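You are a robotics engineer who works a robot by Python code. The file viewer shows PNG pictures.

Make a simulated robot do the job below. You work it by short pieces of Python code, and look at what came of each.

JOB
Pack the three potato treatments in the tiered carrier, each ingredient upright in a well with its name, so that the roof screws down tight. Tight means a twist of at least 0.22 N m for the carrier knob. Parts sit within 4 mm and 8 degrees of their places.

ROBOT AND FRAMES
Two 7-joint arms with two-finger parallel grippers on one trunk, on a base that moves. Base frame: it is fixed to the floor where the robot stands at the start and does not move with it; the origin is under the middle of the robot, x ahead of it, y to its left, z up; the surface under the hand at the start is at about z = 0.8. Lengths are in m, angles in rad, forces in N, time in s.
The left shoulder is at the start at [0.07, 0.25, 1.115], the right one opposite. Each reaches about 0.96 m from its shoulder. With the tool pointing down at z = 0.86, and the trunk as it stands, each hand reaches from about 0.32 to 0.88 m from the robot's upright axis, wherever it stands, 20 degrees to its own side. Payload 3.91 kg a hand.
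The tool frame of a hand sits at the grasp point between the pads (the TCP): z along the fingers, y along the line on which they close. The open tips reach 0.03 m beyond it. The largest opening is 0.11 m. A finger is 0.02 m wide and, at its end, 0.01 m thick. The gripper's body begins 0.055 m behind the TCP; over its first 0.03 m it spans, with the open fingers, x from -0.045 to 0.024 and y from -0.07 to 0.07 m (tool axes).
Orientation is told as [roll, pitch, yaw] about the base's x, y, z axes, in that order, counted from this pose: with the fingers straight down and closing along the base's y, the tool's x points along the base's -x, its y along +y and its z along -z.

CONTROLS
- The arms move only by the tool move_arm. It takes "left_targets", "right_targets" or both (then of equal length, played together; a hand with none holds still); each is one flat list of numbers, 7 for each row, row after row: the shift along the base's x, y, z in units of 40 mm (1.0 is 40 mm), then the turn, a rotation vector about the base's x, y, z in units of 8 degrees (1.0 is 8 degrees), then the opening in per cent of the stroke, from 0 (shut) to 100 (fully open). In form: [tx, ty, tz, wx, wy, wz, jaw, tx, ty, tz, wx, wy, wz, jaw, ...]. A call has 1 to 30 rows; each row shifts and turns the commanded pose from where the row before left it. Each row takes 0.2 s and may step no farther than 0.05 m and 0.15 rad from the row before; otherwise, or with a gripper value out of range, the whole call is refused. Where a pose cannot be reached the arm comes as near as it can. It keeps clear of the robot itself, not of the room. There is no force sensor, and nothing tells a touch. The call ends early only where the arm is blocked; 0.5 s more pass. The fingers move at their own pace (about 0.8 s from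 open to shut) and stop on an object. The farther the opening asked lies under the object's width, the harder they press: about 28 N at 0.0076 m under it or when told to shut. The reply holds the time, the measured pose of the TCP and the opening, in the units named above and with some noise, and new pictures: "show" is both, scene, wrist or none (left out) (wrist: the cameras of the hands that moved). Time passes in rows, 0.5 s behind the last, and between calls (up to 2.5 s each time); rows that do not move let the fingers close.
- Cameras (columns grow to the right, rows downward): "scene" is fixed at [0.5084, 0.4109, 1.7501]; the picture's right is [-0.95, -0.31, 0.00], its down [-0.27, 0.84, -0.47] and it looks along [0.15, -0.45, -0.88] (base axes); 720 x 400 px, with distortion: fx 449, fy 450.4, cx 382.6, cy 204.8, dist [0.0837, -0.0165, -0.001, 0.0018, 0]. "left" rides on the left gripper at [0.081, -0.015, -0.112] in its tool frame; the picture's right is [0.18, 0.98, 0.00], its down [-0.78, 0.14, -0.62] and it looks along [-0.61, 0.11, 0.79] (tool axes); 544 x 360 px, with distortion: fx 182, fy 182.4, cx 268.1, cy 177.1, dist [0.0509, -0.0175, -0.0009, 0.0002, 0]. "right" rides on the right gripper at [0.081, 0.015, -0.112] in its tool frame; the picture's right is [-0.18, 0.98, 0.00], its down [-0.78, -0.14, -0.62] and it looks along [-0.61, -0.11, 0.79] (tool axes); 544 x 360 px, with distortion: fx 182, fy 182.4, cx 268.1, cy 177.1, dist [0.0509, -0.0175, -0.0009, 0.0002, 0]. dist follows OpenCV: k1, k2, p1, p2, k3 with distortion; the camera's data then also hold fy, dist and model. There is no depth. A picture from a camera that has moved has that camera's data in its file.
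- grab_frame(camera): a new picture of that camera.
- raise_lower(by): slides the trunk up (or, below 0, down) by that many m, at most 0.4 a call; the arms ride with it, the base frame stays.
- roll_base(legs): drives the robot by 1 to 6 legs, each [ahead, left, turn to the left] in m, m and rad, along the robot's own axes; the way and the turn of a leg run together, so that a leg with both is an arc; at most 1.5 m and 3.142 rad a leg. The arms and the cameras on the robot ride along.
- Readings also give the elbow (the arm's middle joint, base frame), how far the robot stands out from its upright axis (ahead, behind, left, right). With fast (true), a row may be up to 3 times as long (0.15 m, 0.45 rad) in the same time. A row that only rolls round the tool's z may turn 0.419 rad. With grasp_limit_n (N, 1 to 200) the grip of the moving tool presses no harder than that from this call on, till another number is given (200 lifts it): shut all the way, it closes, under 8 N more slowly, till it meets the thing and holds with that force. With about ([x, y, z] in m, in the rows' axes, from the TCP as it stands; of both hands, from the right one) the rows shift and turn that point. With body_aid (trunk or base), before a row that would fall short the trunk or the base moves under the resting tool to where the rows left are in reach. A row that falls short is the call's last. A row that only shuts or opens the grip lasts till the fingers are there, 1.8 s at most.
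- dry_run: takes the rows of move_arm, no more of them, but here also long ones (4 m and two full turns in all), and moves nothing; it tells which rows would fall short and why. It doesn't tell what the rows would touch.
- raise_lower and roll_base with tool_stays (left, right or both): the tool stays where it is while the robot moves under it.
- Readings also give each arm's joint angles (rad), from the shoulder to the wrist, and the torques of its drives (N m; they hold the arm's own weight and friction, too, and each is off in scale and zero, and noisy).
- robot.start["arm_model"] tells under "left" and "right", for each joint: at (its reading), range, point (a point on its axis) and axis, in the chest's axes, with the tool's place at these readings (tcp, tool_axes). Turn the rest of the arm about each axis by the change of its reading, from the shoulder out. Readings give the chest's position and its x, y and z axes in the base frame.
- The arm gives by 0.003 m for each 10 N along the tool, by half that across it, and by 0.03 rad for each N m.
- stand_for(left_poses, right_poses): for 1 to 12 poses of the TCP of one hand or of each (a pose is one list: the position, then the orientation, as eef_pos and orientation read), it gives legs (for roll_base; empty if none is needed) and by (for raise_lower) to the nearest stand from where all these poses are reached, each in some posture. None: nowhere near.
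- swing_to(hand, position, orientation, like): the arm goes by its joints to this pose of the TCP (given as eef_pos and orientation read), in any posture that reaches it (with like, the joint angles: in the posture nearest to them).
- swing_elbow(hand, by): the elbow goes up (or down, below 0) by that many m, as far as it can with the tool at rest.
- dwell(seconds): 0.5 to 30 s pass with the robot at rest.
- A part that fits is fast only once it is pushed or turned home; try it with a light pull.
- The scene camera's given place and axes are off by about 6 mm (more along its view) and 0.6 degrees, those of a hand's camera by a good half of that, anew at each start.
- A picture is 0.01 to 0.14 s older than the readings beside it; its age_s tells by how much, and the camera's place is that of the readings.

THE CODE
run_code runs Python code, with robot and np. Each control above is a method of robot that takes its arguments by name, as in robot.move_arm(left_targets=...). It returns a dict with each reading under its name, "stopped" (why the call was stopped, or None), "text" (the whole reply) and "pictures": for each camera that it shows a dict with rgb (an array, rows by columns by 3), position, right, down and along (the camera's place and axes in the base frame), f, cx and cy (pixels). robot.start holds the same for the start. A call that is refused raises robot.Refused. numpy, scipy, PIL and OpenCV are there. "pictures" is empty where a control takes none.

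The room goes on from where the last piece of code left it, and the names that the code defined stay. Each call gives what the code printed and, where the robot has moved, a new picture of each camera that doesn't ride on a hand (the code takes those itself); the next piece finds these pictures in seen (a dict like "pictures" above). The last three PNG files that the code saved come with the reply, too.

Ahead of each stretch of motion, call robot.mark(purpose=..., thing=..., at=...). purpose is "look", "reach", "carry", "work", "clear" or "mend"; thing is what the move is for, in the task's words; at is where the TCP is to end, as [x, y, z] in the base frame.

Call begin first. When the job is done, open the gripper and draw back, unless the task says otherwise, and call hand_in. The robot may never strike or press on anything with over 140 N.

Request:
begin()

```text
The code runs in /workdir/runs/start0.
time: 0.0
left_eef_pos: [0.5209, 0.1957, 1.1141]
left_orientation: [0.001, 0.001, -0.001]
left_gripper_width: 0.1099
left_joint angles: [1.639, 0.723, -1.134, 1.874, 1.777, -2.011, 1.21]
left_joint torques: [23.45, 0.05, 7.88, -3.41, 0.02, -0.06, 0.01]
left_elbow: [0.3817, 0.5013, 1.1447]
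right_eef_pos: [0.4441, -0.2318, 1.0885]
right_orientation: [-0.002, 0.002, 0.0]
right_gripper_width: 0.1103
right_joint angles: [1.543, 0.885, -1.031, 2.142, -1.292, 2.011, -1.827]
right_joint torques: [17.98, -2.16, 5.37, -2.03, -0.08, -0.13, 0.18]
right_elbow: [0.3381, -0.5505, 1.1164]
trunk travel left (down, up): [-0.55, 0.39]
robot x, y, heading: [-0.0016, -0.0033, 0.001]
stands out: [0.573, 0.29, 0.582, 0.629]
chest position: [0.0035, 0.0005, 1.1139]
chest axes: [[1.0, 0.0, -0.0037], [0.0, 1.0, 0.0002], [0.0037, -0.0002, 1.0]]
at 0 s; pictures: scene
```

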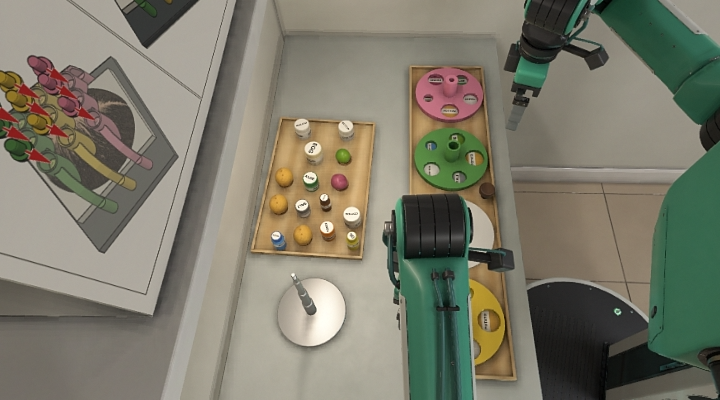

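```python
import numpy as np, cv2, json
from PIL import Image
print(robot.start.keys())
for k,v in robot.start.items():
    if k not in ('pictures','text'): print(k, v)
P={}
for c in ['scene','left','right']:
    r=robot.grab_frame(camera=c)
    p=r['pictures'][c]; P[c]=p
    print(c,{k:v for k,v in p.items() if k!='rgb'})
def save(name,rgb,s=1,box=None):
    im=Image.fromarray(rgb)
    if box: im=im.crop(box)
    if s!=1: im=im.resize((int(im.width*s),int(im.height*s)),Image.LANCZOS)
    im.save(name)
save('scene0.png',P['scene']['rgb'],2.2)
save('left0.png',P['left']['rgb'],2.5)
save('right0.png',P['right']['rgb'],2.5)
```

```text
dict_keys(['stopped', 'text', 'time', 'left_eef_pos', 'left_orientation', 'left_gripper_width', 'left_joint angles', 'left_joint torques', 'left_elbow', 'right_eef_pos', 'right_orientation', 'right_gripper_width', 'right_joint angles', 'right_joint torques', 'right_elbow', 'trunk travel left (down, up)', 'robot x, y, heading', 'stands out', 'chest position', 'chest axes', 'pictures', 'arm_model'])
stopped None
time 0.0
left_eef_pos [0.5209, 0.1957, 1.1141]
left_orientation [0.001, 0.001, -0.001]
left_gripper_width 0.1099
left_joint angles [1.639, 0.723, -1.134, 1.874, 1.777, -2.011, 1.21]
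left_joint torques [23.45, 0.05, 7.88, -3.41, 0.02, -0.06, 0.01]
left_elbow [0.3817, 0.5013, 1.1447]
right_eef_pos [0.4441, -0.2318, 1.0885]
right_orientation [-0.002, 0.002, 0.0]
right_gripper_width 0.1103
right_joint angles [1.543, 0.885, -1.031, 2.142, -1.292, 2.011, -1.827]
right_joint torques [17.98, -2.16, 5.37, -2.03, -0.08, -0.13, 0.18]
right_elbow [0.3381, -0.5505, 1.1164]
trunk travel left (down, up) [-0.55, 0.39]
robot x, y, heading [-0.0016, -0.0033, 0.001]
stands out [0.573, 0.29, 0.582, 0.629]
chest position [0.0035, 0.0005, 1.1139]
chest axes [[1.0, 0.0, -0.0037], [0.0, 1.0, 0.0002], [0.0037, -0.0002, 1.0]]
arm_model {'left': {'at': [1.63956, 0.72187, -1.13394, 1.87396, 1.77675, -2.01079, 1.20934], 'range': [[-1.15192, 2.96706], [-0.40143, 2.56563], [-2.56563, 2.56563], [0.03491, 2.51327], [-2.86234, 2.86234], [-2.00713, 2.00713], [-3.00197, 3.00197]], 'point': [[0.0658, 0.1746, 0.0005], [0.0658, 0.2502, 0.0005], [0.1557, 0.3295, 0.007], [0.3766, 0.5009, 0.0316], [0.4318, 0.4093, 0.0861], [0.5116, 0.1964, 0.1938], [0.512, 0.1964, 0.1388]], 'axis': [[0.0, -1.0, 0.0002], [-0.0725, 0.0002, 0.9974], [-0.7486, -0.6608, -0.0543], [0.3445, -0.3178, -0.8834], [-0.3172, 0.8462, -0.4281], [-0.9354, -0.3536, -0.006], [-0.0065, 0.0001, 1.0]], 'slides': [False, False, False, False, False, False, False], 'tcp': [0.5129, 0.1963, 0.0038], 'tool_axes': [[-1.0, -0.0001, -0.0065], [-0.0001, 1.0, -0.0001], [0.0065, -0.0001, -1.0]]}, 'right': {'at': [1.54217, 0.88453, -1.03132, 2.14204, -1.29154, 2.00992, -1.82701], 'range': [[-1.15192, 2.96706], [-0.40143, 2.56563], [-2.56563, 2.56563], [0.03491, 2.51327], [-2.86234, 2.86234], [-2.00713, 2.00713], [-3.00197, 3.00197]], 'point': [[0.0658, -0.1742, 0.0006], [0.0658, -0.2498, 0.0006], [0.1418, -0.3426, -0.0012], [0.3327, -0.5484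, 0.0043], [0.3775, -0.4518, 0.0599], [0.4345, -0.2315, 0.1672], [0.4349, -0.2315, 0.1122]], 'axis': [[0.0, -1.0, 0.0002], [-0.0249, -0.0002, -0.9997], [0.6334, -0.7737, -0.0156], [-0.3759, -0.3253, 0.8677], [0.2266, 0.8757, 0.4264], [-0.9673, 0.2534, -0.0065], [0.0066, -0.0003, -1.0]], 'slides': [False, False, False, False, False, False, False], 'tcp': [0.4358, -0.2316, -0.0228], 'tool_axes': [[-1.0, 0.0, -0.0066], [0.0, 1.0, -0.0003], [0.0066, -0.0003, -1.0]]}}
scene {'position': array([0.5084, 0.4109, 1.7501]), 'right': array([-0.9504, -0.3109,  0.    ]), 'down': array([-0.2736,  0.8365, -0.4747]), 'along': array([ 0.1476, -0.4512, -0.8801]), 'f': 449.0, 'cx': 382.6, 'cy': 204.8, 'fy': 450.4, 'dist': array([ 0.0837, -0.0165, -0.001 ,  0.0018,  0.    ]), 'model': 'radial', 'age_s': 0.053}
left {'position': array([0.4398, 0.1828, 1.2274]), 'right': array([-1.763e-01,  9.843e-01,  8.000e-04]), 'down': array([0.776 , 0.1384, 0.6154]), 'along': array([ 0.6057,  0.1091, -0.7882]), 'f': 182.0, 'cx': 268.1, 'cy': 177.1, 'fy': 182.4, 'dist': array([ 0.0509, -0.0175, -0.0009,  0.0002,  0.    ]), 'model': 'radial', 'age_s': 0.038}
right {'position': array([ 0.3627, -0.217 ,  1.2001]), 'right': array([0.1771, 0.9842, 0.001 ]), 'down': array([ 0.777 , -0.1404,  0.6138]), 'along': array([ 0.6042, -0.1079, -0.7895]), 'f': 182.0, 'cx': 268.1, 'cy': 177.1, 'fy': 182.4, 'dist': array([ 0.0509, -0.0175, -0.0009,  0.0002,  0.    ]), 'model': 'radial', 'age_s': 0.047}
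at 0 s; pictures: scene0.png, left0.png, right0.png
```

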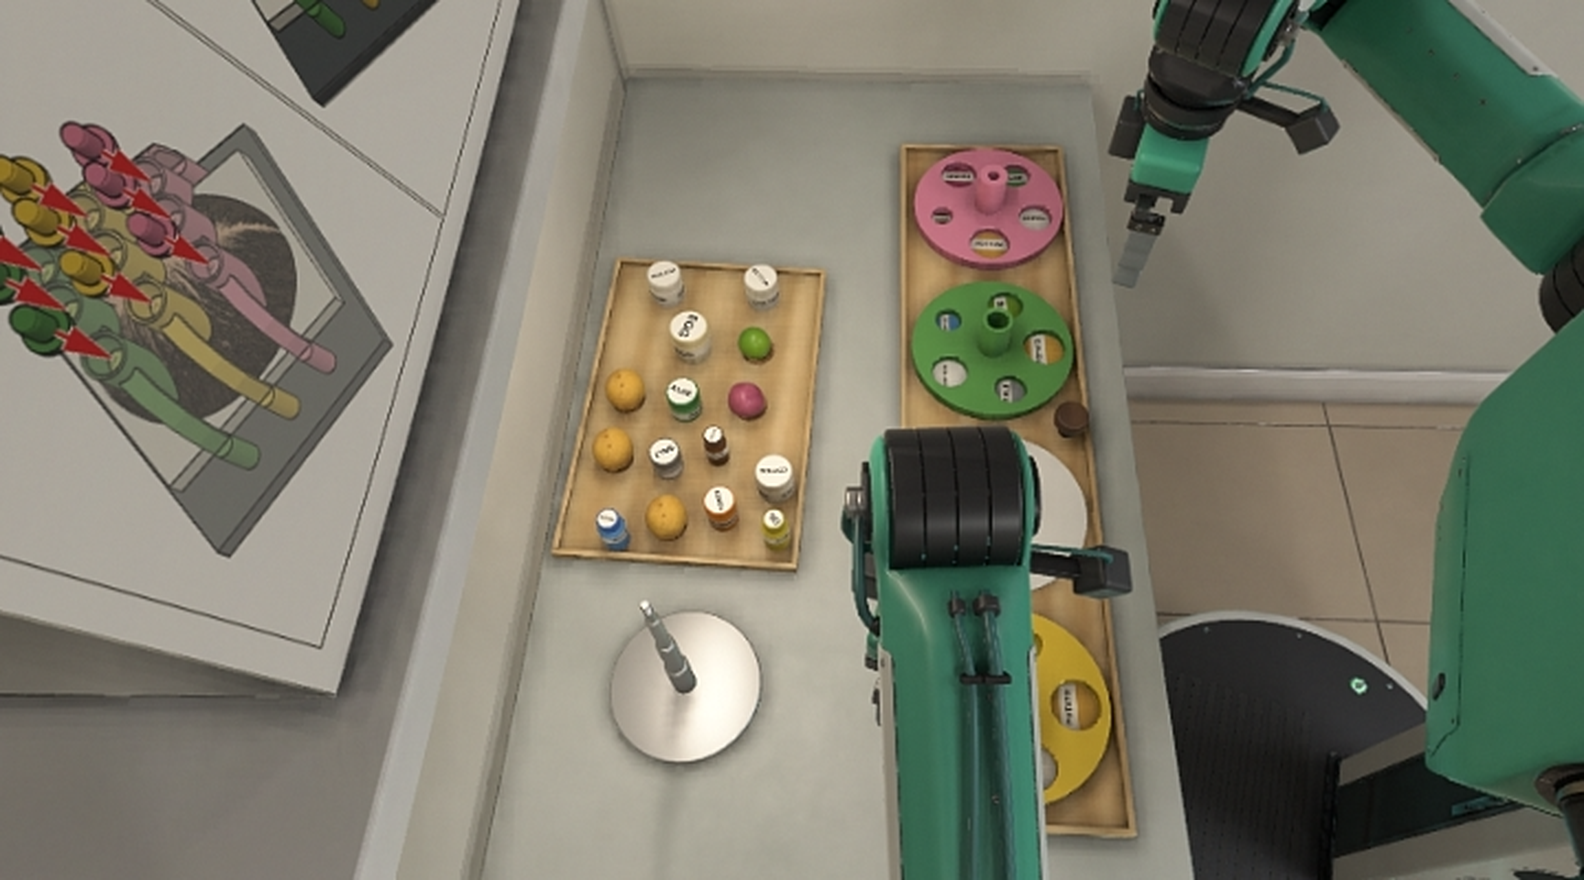

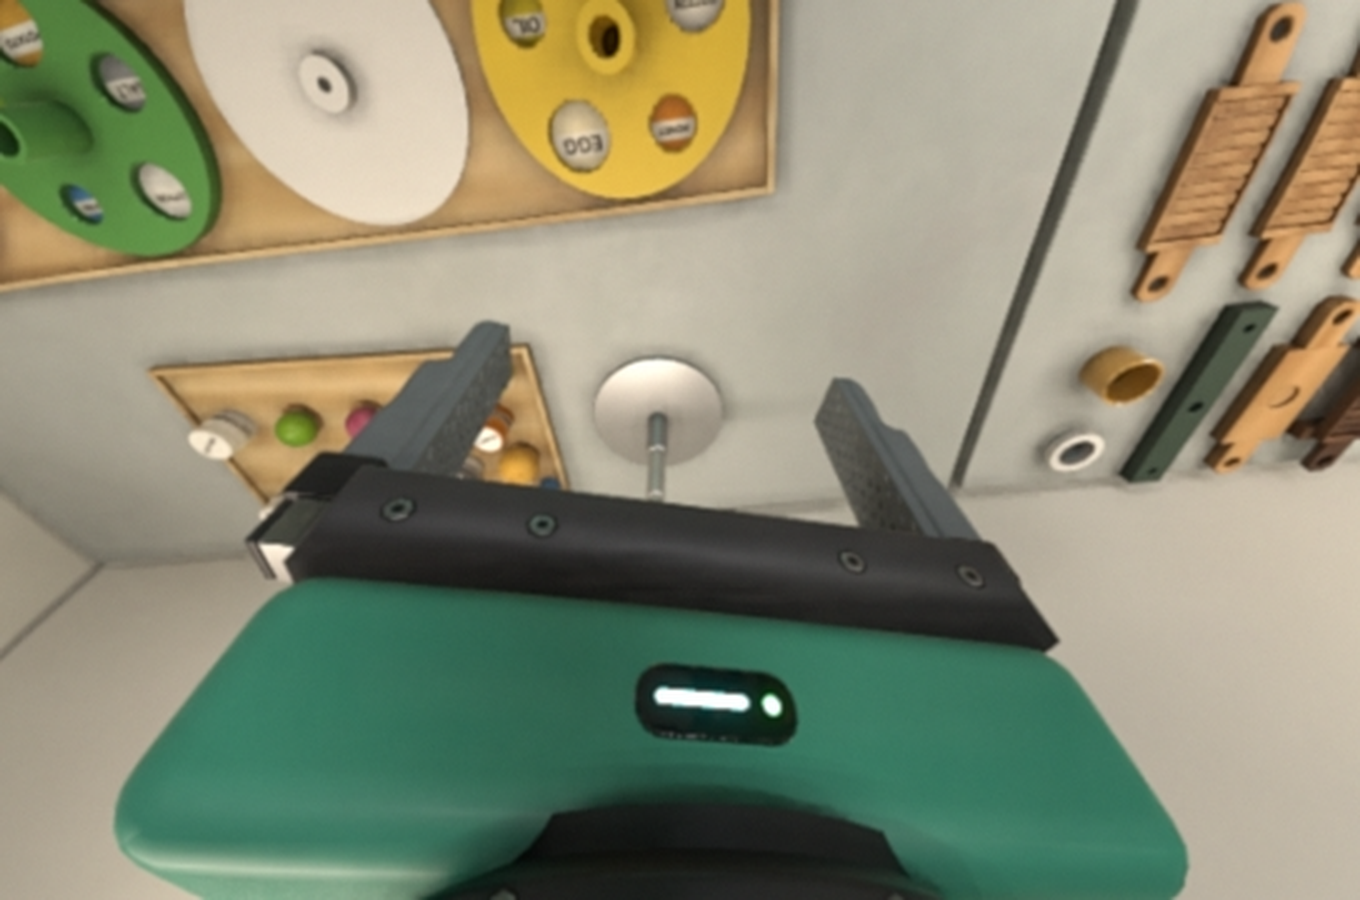

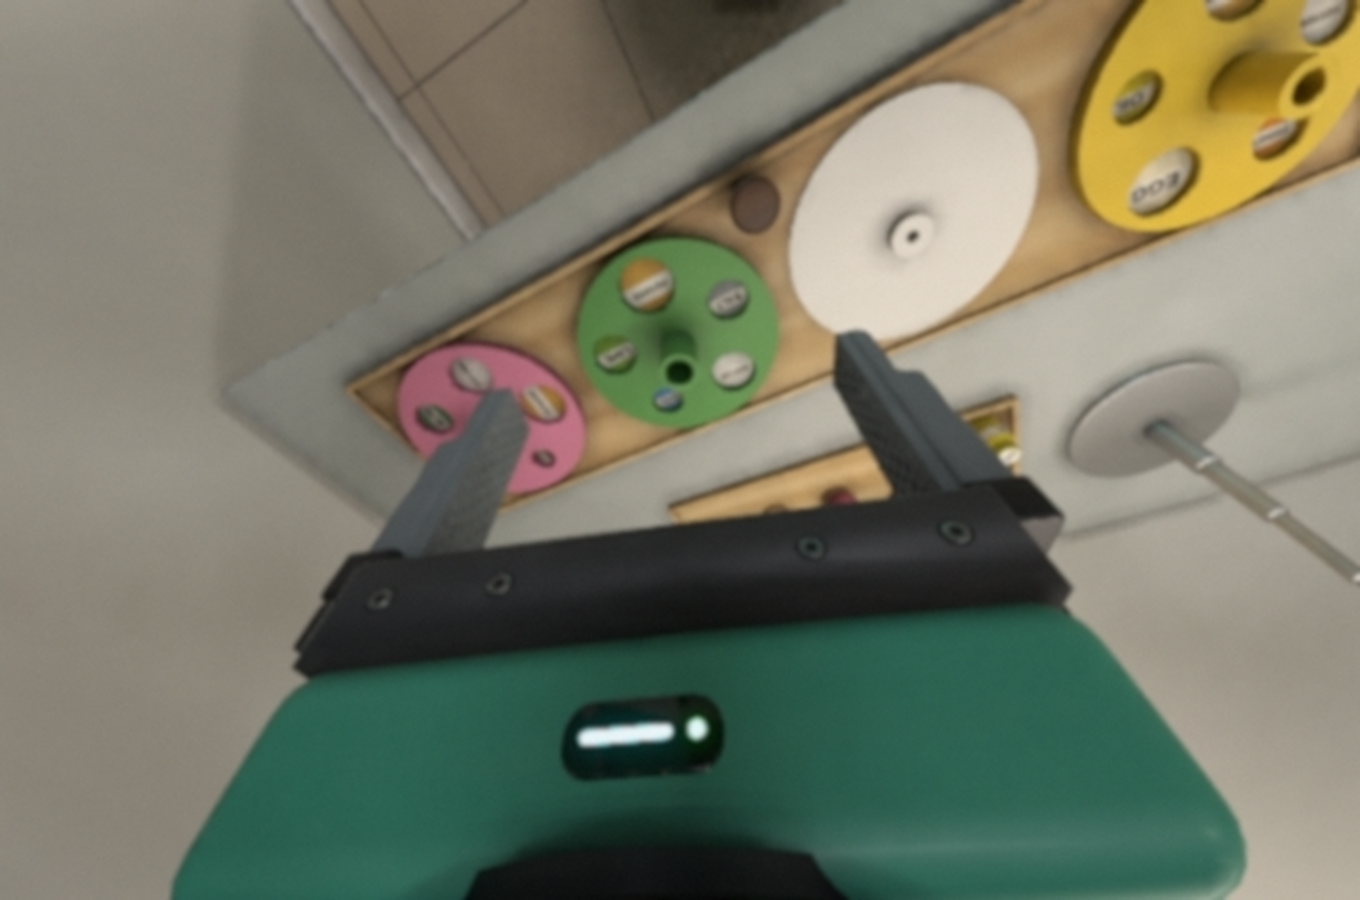

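```python
def avg(c,n=8):
    L=[];ps=[]
    for i in range(n):
        p=robot.grab_frame(camera=c)['pictures'][c]; L.append(p['rgb'].astype(np.float32)); ps.append(p)
    q=dict(p)
    for k in ['position','right','down','along']:
        q[k]=np.mean([x[k] for x in ps],0)
    q['rgb']=np.clip(np.mean(L,0)+0.5,0,255).astype(np.uint8)
    return q
S0=avg('scene',12); L0=avg('left',8); R0=avg('right',8)
save('a.png',S0['rgb'],8,(240,105,390,270))
save('b.png',S0['rgb'],8,(400,55,520,210))
save('c.png',S0['rgb'],8,(260,255,360,360))
r=robot.grab_frame(camera='scene'); print(r['text'])
```

```text
taken
at 0 s; pictures: a.png, b.png, c.png
```

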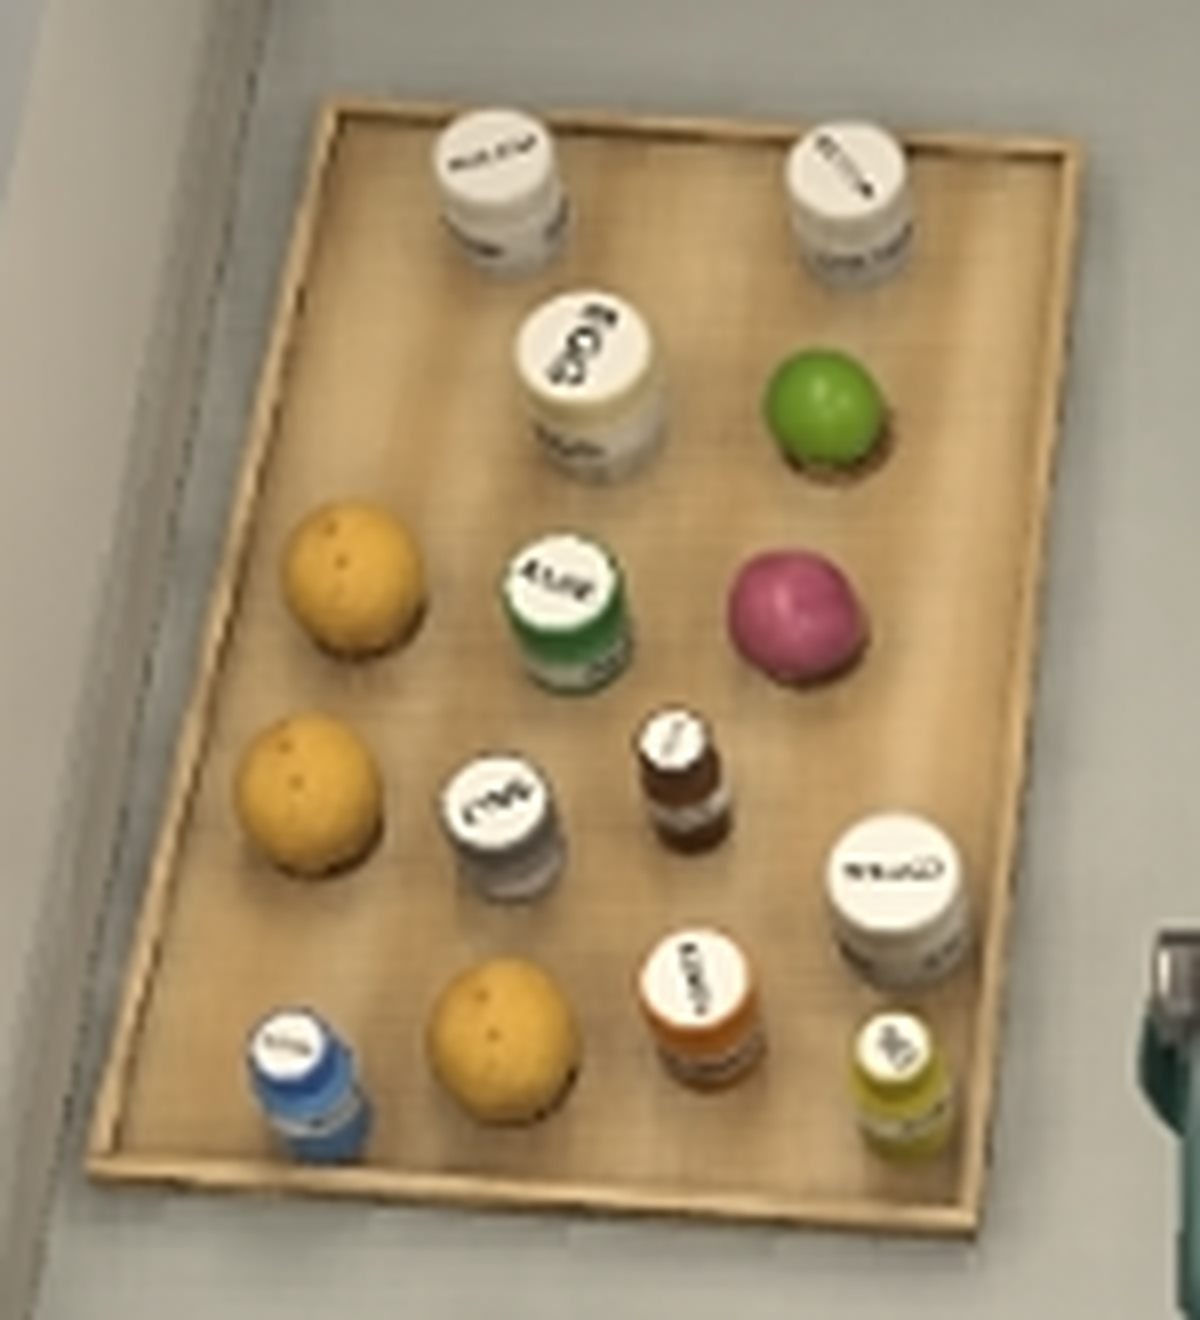

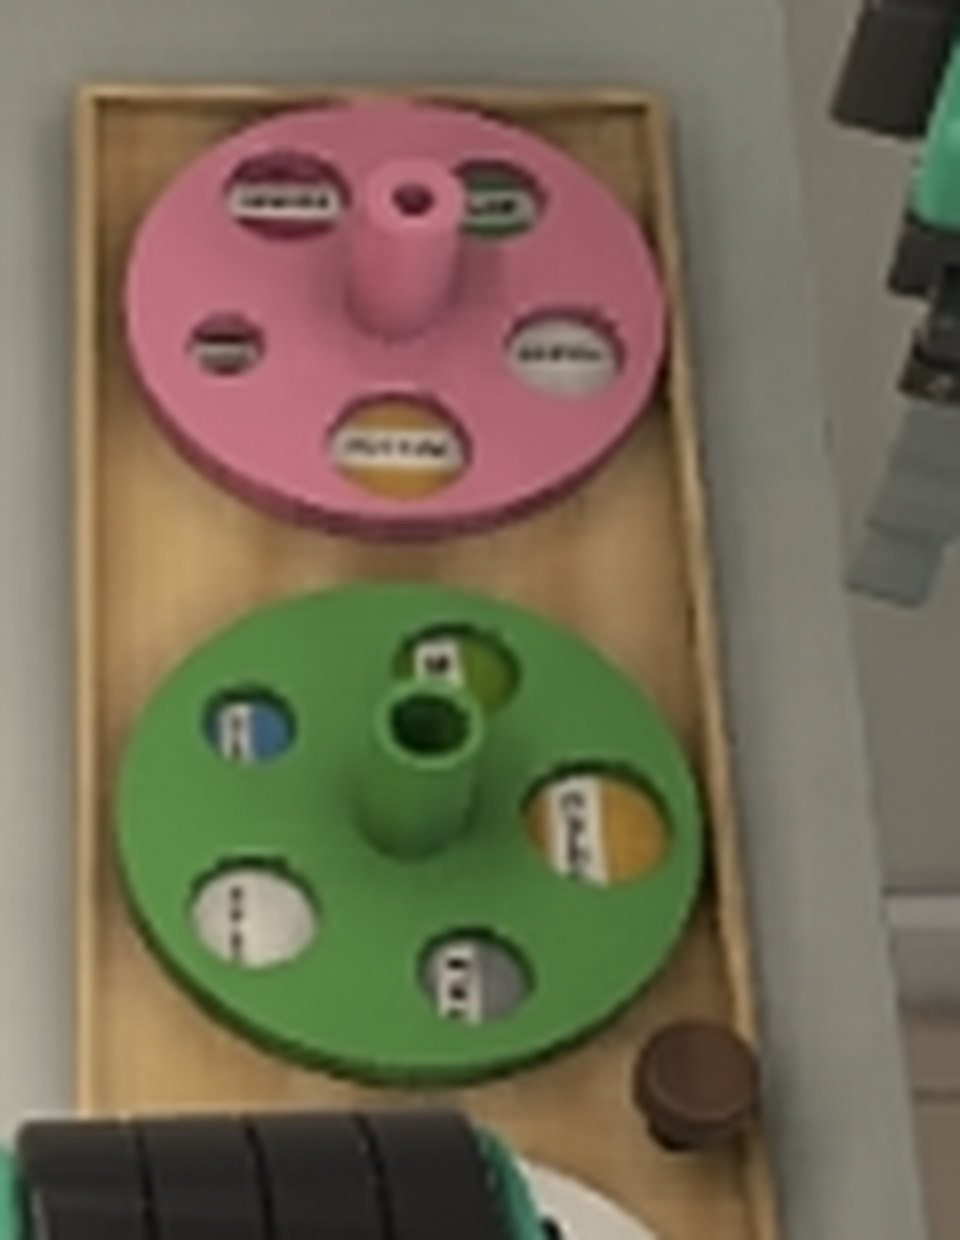

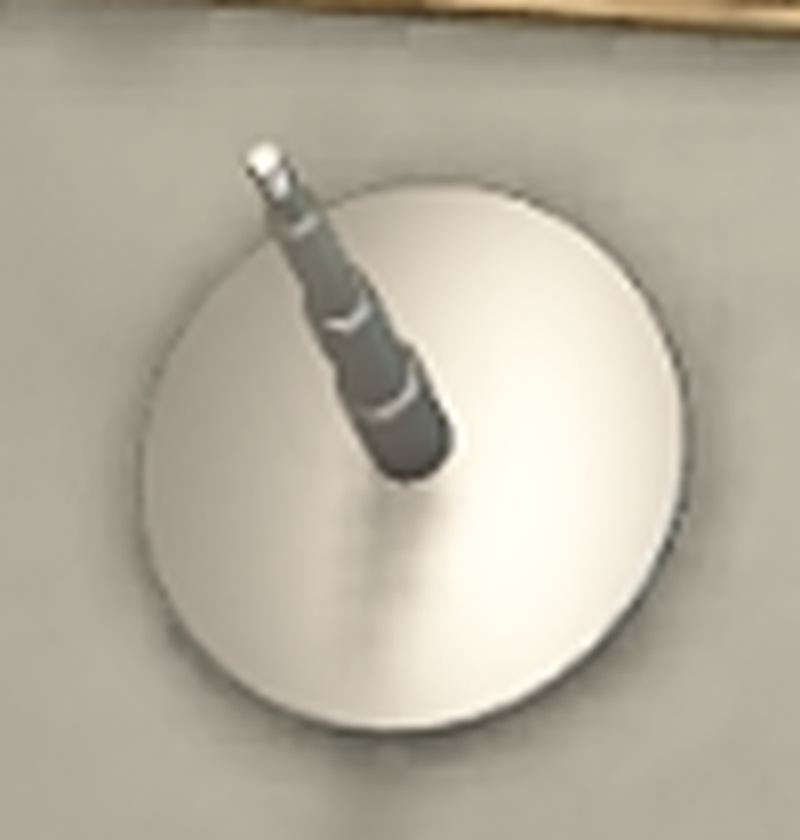

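```python
def Kof(p): return np.array([[p['f'],0,p['cx']],[0,p['fy'],p['cy']],[0,0,1.]])
def Rof(p):
    M=np.array([p['right'],p['down'],p['along']],float); U,_,Vt=np.linalg.svd(M); return U@Vt
def ray(p,uv):
    uv=np.array(uv,float).reshape(-1,1,2)
    n=cv2.undistortPointsIter(uv,Kof(p),np.array(p['dist'],float),None,None,(cv2.TERM_CRITERIA_COUNT|cv2.TERM_CRITERIA_EPS,60,1e-10)).reshape(-1,2)
    d=np.c_[n,np.ones(len(n))]@Rof(p)
    return d/np.linalg.norm(d,axis=1,keepdims=True)
def onz(p,uv,z):
    d=ray(p,uv); o=np.array(p['position'])
    r=o+d*((z-o[2])/d[:,2])[:,None]
    return r[0] if len(r)==1 else r
def proj(p,X):
    X=np.array(X,float).reshape(-1,3)
    c=(X-p['position'])@Rof(p).T
    x=c[:,0]/c[:,2]; y=c[:,1]/c[:,2]; k1,k2,p1,p2,k3=p['dist']; r2=x*x+y*y
    g=1+k1*r2+k2*r2**2+k3*r2**3
    xd=x*g+2*p1*x*y+p2*(r2+2*x*x); yd=y*g+p1*(r2+2*y*y)+2*p2*x*y
    r=np.c_[p['f']*xd+p['cx'],p['fy']*yd+p['cy']]
    return r[0] if len(r)==1 else r
def tri(obs):
    A=np.zeros((3,3));b=np.zeros(3)
    for p,uv in obs:
        d=ray(p,uv)[0]; M=np.eye(3)-np.outer(d,d); A+=M; b+=M@p['position']
    X=np.linalg.solve(A,b)
    return X,[np.round(proj(p,X)-np.array(uv),1) for p,uv in obs]
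def zoom(name,p,box,s,pts=None,curves=None,grid=10):
    x0,y0,x1,y1=box
    im=p['rgb'][y0:y1,x0:x1]
    im=cv2.resize(im,None,fx=s,fy=s,interpolation=cv2.INTER_CUBIC).copy()
    f=lambda u:(int(round((u[0]-x0+0.5)*s-0.5)),int(round((u[1]-y0+0.5)*s-0.5)))
    if grid:
        for x in range((x0//grid+1)*grid,x1,grid):
            cv2.line(im,f((x,y0-.5)),(f((x,y0))[0],8),(255,0,0),1); cv2.putText(im,str(x),(f((x,y0))[0]-12,20),0,0.4,(255,0,0),1)
        for y in range((y0//grid+1)*grid,y1,grid):
            cv2.line(im,(0,f((x0,y))[1]),(8,f((x0,y))[1]),(255,0,0),1); cv2.putText(im,str(y),(10,f((x0,y))[1]+4),0,0.4,(255,0,0),1)
    if pts is not None:
        for u in np.array(pts).reshape(-1,2): cv2.drawMarker(im,f(u),(255,0,0),cv2.MARKER_CROSS,9,1)
    if curves:
        for c in curves:
            for u in c: cv2.circle(im,f(u),1,(0,0,255),-1)
    Image.fromarray(im).save(name)
zoom('a.png',L0,(0,0,320,120),5)
zoom('b.png',R0,(140,60,330,210),8)
zoom('c.png',R0,(300,0,544,240),5)
```

```text
at 0 s; pictures: a.png, b.png, c.png
```

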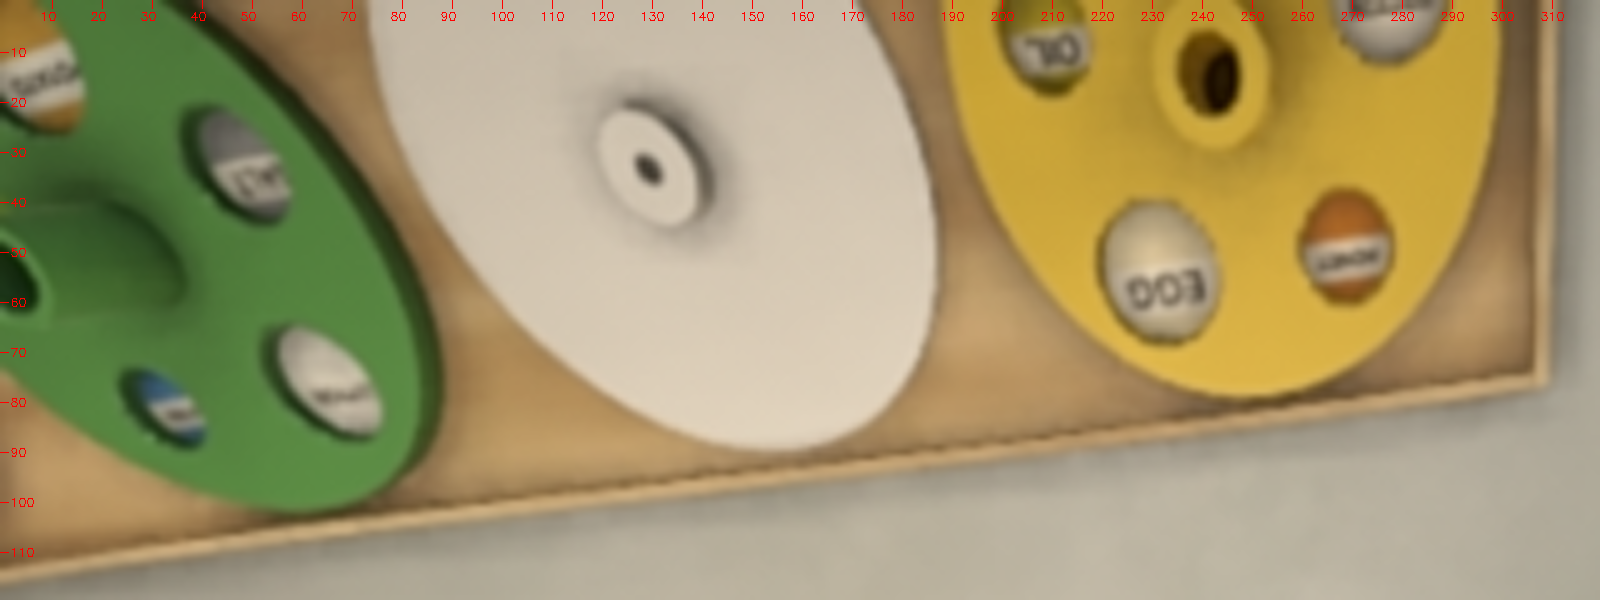

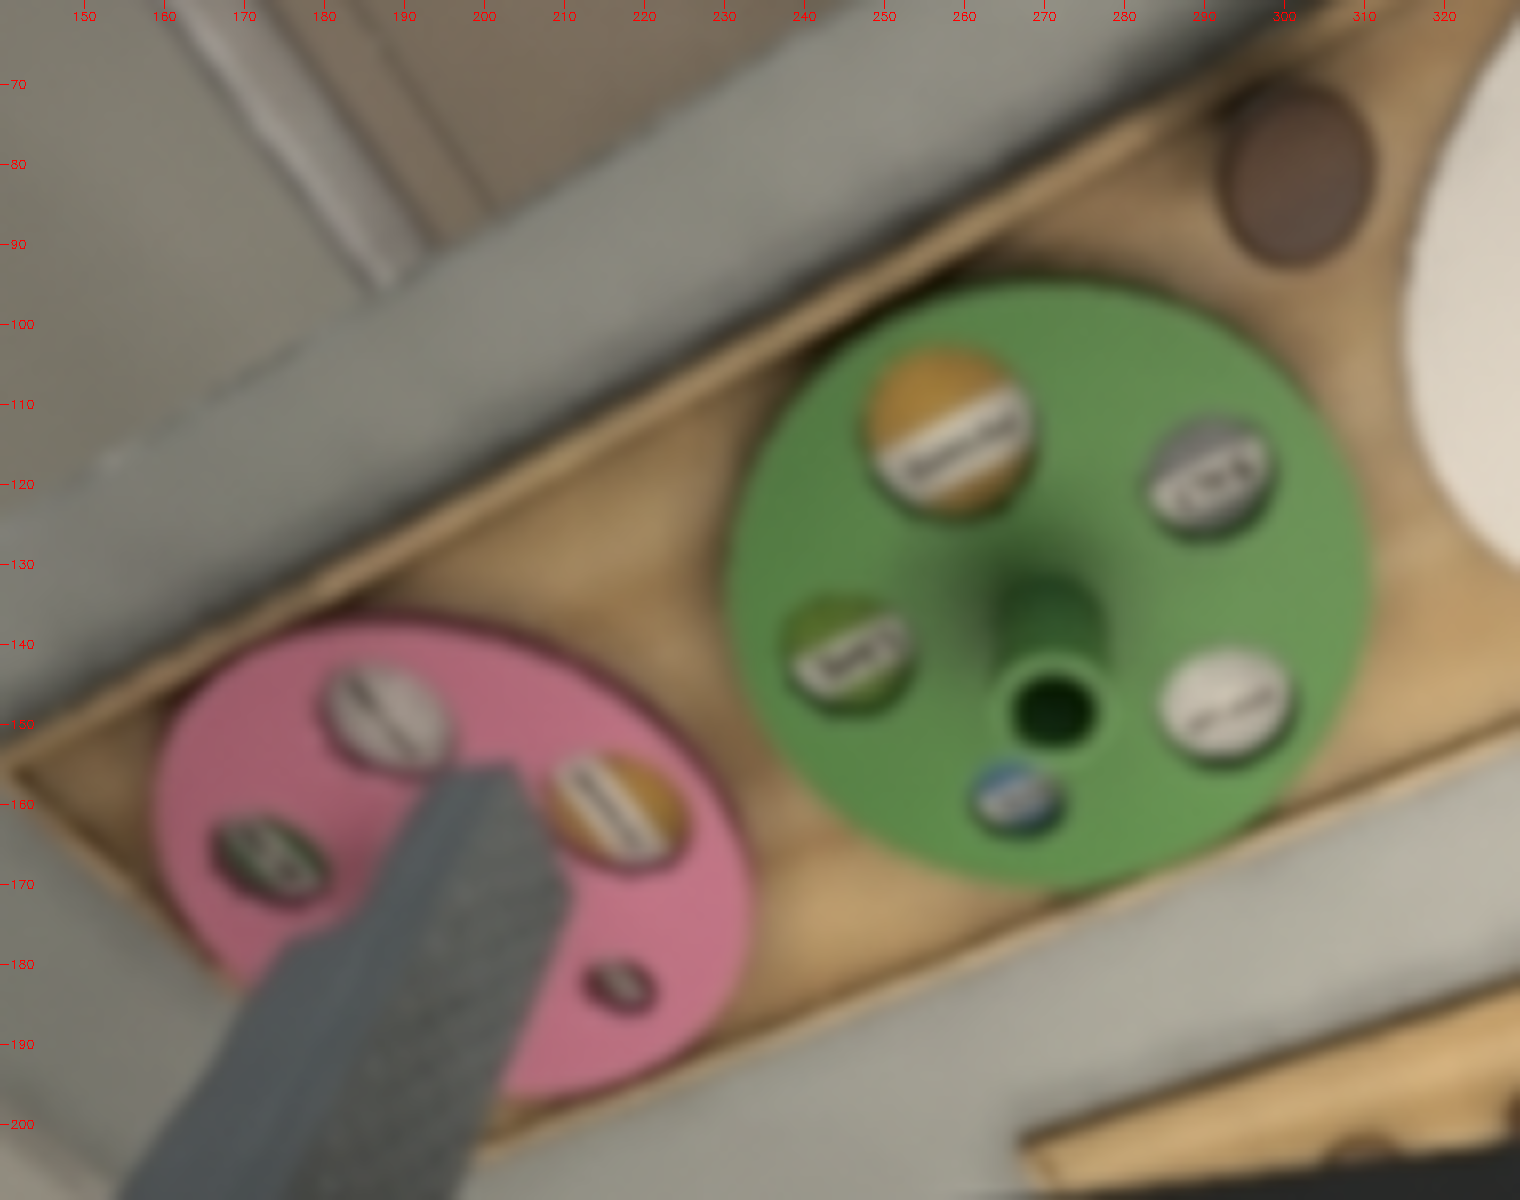

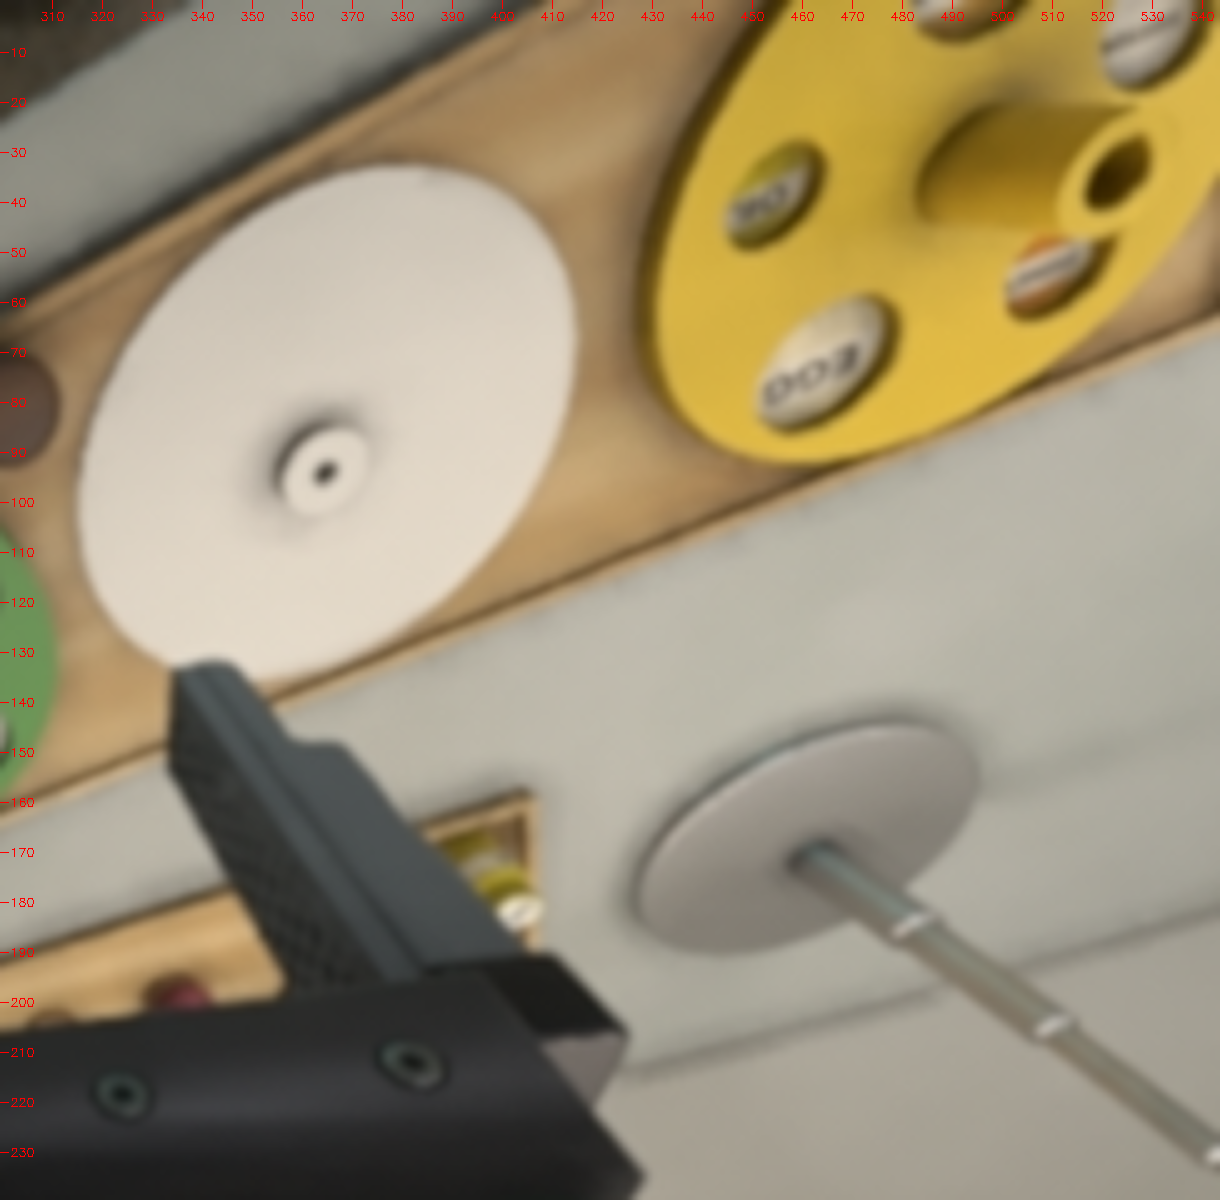

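```python
def z2(box,s,x,y): return (box[0]+(x+0.5)/s-0.5, box[1]+(y+0.5)/s-0.5)
Sb=lambda x,y:z2((400,55),8,x,y); Sa=lambda x,y:z2((240,105),8,x,y); Sc=lambda x,y:z2((260,255),8,x,y)
La=lambda x,y:z2((0,0),5,x,y); Rb=lambda x,y:z2((140,60),8,x,y); Rc=lambda x,y:z2((300,0),5,x,y)
F={
'green hub top':[(S0,Sb(429,722)),(R0,Rb(1054,712))],
'green salt':[(S0,Sb(476,975)),(R0,Rb(1209,479)),(L0,La(236,165))],
'green sugar':[(S0,Sb(255,912)),(R0,Rb(1229,709)),(L0,La(323,381))],
'green water':[(S0,Sb(248,724)),(R0,Rb(1020,801)),(L0,La(163,408))],
'green potato':[(S0,Sb(595,823)),(R0,Rb(948,433))],
'roof hole':[(R0,Rc(324,472)),(L0,La(648,169))],
'yellow hub':[(R0,Rc(1118,173)),(L0,La(1210,73))],
'yellow egg':[(R0,Rc(827,364)),(L0,La(1159,272))],
'knob top':[(S0,Sb(698,1072)),(R0,Rb(1300,180))],
'pink potato':[(S0,Sb(399,445)),(R0,Rb(620,815))],
'post base':[(S0,Sc(412,448)),(R0,Rc(812,857)),(L0,(263,166.5))],
'post step1':[(S0,Sc(383,385)),(R0,Rc(914,924))],
'post step2':[(S0,Sc(340,300)),(R0,Rc(1055,1026))],
'post step3':[(S0,Sc(297,215)),(R0,Rc(1222,1155))],
'oil top':[(S0,Sa(893,1046)),(R0,Rc(519,911))],
}
for k,v in F.items():
    X,e=tri(v); print(k,np.round(X,4),e)
zoom('a.png',L0,(50,120,310,220),6)
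zoom('b.png',S0,(455,190,530,390),6)
```

```text
green hub top [ 0.5447 -0.2436  0.872 ] [array([0.4, 0.7]), array([-0.4,  0.9])]
green salt [ 0.5116 -0.1954  0.8182] [array([-0.1,  1.2]), array([-0.4,  0.2]), array([-1.6,  0.1])]
green sugar [ 0.5809 -0.1966  0.8181] [array([0. , 1.3]), array([-0.4,  0.1]), array([-1.4,  0.4])]
green water [ 0.6016 -0.2634  0.8185] [array([-0. ,  1.3]), array([-0.5,  0.4]), array([-1.2,  0.2])]
green potato [ 0.4886 -0.2612  0.8201] [array([0.6, 0.7]), array([-0.3,  1.1])]
roof hole [ 0.4874 -0.051   0.8204] [array([ 0. , -0.1]), array([-0. ,  0.1])]
yellow hub [0.4291 0.1416 0.8662] [array([ 0.3, -0.5]), array([-0.1,  0.6])]
yellow egg [0.4846 0.1218 0.8163] [array([ 0.2, -0.5]), array([-0.1,  0.5])]
knob top [ 0.4416 -0.1704  0.8414] [array([0.6, 0.4]), array([-0.3,  1.1])]
pink potato [ 0.5836 -0.3851  0.822 ] [array([0.2, 0.7]), array([-0.4,  0.7])]
post base [0.7275 0.2181 0.813 ] [array([0.7, 1.5]), array([-0.3, -0.1]), array([-0.8,  0.9])]
post step1 [0.7271 0.2167 0.87  ] [array([0.8, 1. ]), array([-0.8,  1. ])]
post step2 [0.7275 0.2161 0.9345] [array([1.1, 1.4]), array([-1.1,  1.4])]
post step3 [0.7274 0.2164 0.9976] [array([0.9, 1.2]), array([-0.9,  1.2])]
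oil top [0.6972 0.0486 0.8596] [array([0.7, 0.9]), array([-0.6,  0.9])]
at 0 s; pictures: a.png, b.png
```

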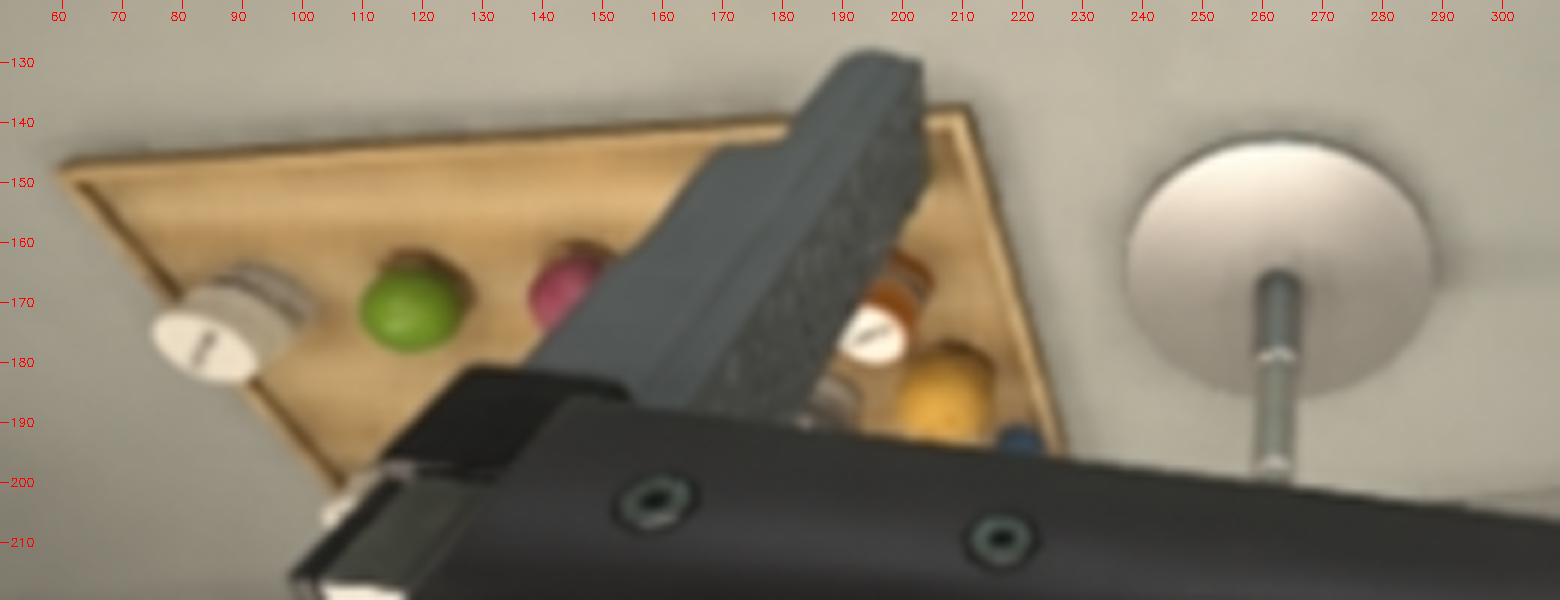

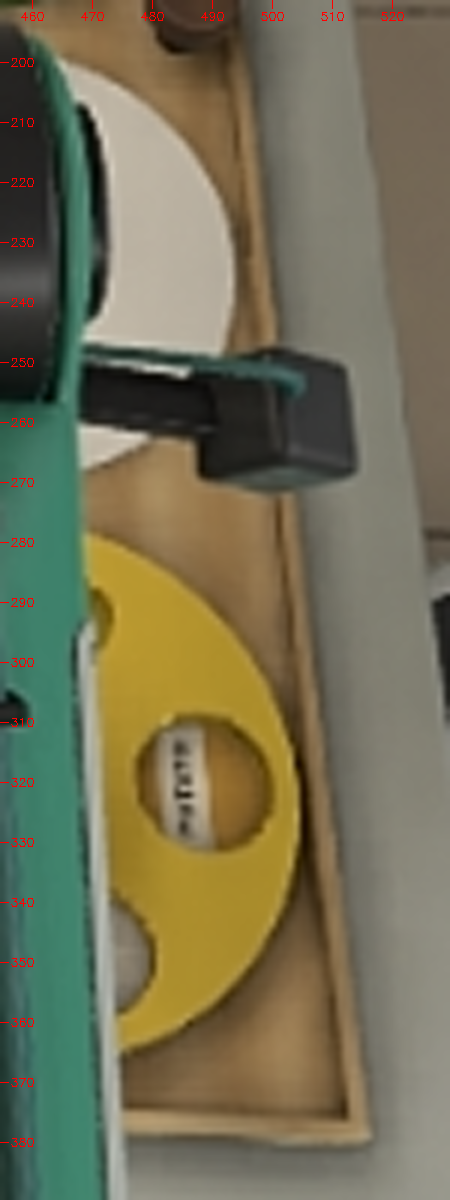

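```python
def ortho(p,z,xr,yr,res=0.001,name=None,grid=0.05,pts=None):
    xs=np.arange(xr[1],xr[0],-res); ys=np.arange(yr[1],yr[0],-res)
    Y,X=np.meshgrid(ys,xs)
    W=np.c_[X.ravel(),Y.ravel(),np.full(X.size,z)]
    uv=proj(p,W).astype(np.float32)
    c=(W-p['position'])@Rof(p).T
    bad=(c[:,2]<0.01)|(np.hypot(c[:,0],c[:,1])/np.abs(c[:,2])>1.9)
    uv[bad]=-10
    im=cv2.remap(p['rgb'],uv[:,0].reshape(X.shape),uv[:,1].reshape(X.shape),cv2.INTER_CUBIC)
    if name:
        o=im.copy()
        if grid:
            for x in np.arange(np.ceil(xr[0]/grid)*grid,xr[1],grid):
                r=int(round((xr[1]-x)/res)); cv2.line(o,(0,r),(12,r),(255,0,0),1); cv2.putText(o,'%.2f'%x,(14,r+4),0,0.4,(255,0,0),1)
            for y in np.arange(np.ceil(yr[0]/grid)*grid,yr[1],grid):
                cc=int(round((yr[1]-y)/res)); cv2.line(o,(cc,0),(cc,12),(255,0,0),1); cv2.putText(o,'%.2f'%y,(cc-16,24),0,0.4,(255,0,0),1)
        if pts is not None:
            for q in pts: cv2.drawMarker(o,(int(round((yr[1]-q[1])/res)),int(round((xr[1]-q[0])/res))),(0,0,255),cv2.MARKER_CROSS,9,1)
        Image.fromarray(o).save(name)
    return im
ortho(S0,0.81,(0.2,1.1),(-0.7,0.5),0.0008,'a.png')
tops={'jarA':(494,158),'jarB':(846,170),'egg':(583,347),'aloe':(562,582),'salt':(497,802),'brown':(673,739),'cotton':(893,870),'honey':(696,976),'oil':(893,1046),'water':(289,1046)}
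for k,v in tops.items(): print(k,np.round(onz(S0,Sa(*v),0.857),4))
for k,v in {'pot1':(353,577),'pot2':(308,793),'pot3':(503,1038),'lime':(824,406),'onion':(794,614)}.items(): print(k,np.round(onz(S0,Sa(*v),0.83),4))
print(tri([(S0,Sa(846,170)),(L0,z2((50,120),6,205,347))]))
print(tri([(S0,Sa(696,976)),(L0,z2((50,120),6,873,334))]))
print(tri([(S0,Sa(824,406)),(L0,z2((50,120),6,411,308))]))
print('post top',[np.round(onz(S0,Sc(264,158),z),4) for z in (1.02,1.03,1.04)])
```

```text
jarA [ 0.9209 -0.1995  0.857 ]
jarB [ 0.8156 -0.2296  0.857 ]
egg [ 0.8678 -0.1421  0.857 ]
aloe [ 0.8421 -0.0631  0.857 ]
salt [0.8316 0.0099 0.857 ]
brown [ 0.7921 -0.0245  0.857 ]
cotton [ 0.7183 -0.0046  0.857 ]
honey [0.7585 0.043  0.857 ]
oil [0.6998 0.0459 0.857 ]
water [0.8556 0.0967 0.857 ]
pot1 [ 0.9122 -0.0595  0.83  ]
pot2 [0.8945 0.012  0.83  ]
pot3 [0.8104 0.0665 0.83  ]
lime [ 0.7998 -0.1616  0.83  ]
onion [ 0.7821 -0.0887  0.83  ]
(array([ 0.82103848, -0.23783255,  0.84272606]), [array([-0.5,  0.5]), array([-1. , -0.1])])
(array([0.76030233, 0.04323873, 0.84807598]), [array([-0.3,  1.6]), array([-1.5,  0.3])])
(array([ 0.80327624, -0.16530495,  0.82038941]), [array([-0.5,  0.7]), array([-1. , -0.1])])
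post top [array([0.7347, 0.2114, 1.02  ]), array([0.7316, 0.2141, 1.03  ]), array([0.7285, 0.2168, 1.04  ])]
at 0 s; pictures: a.png
```

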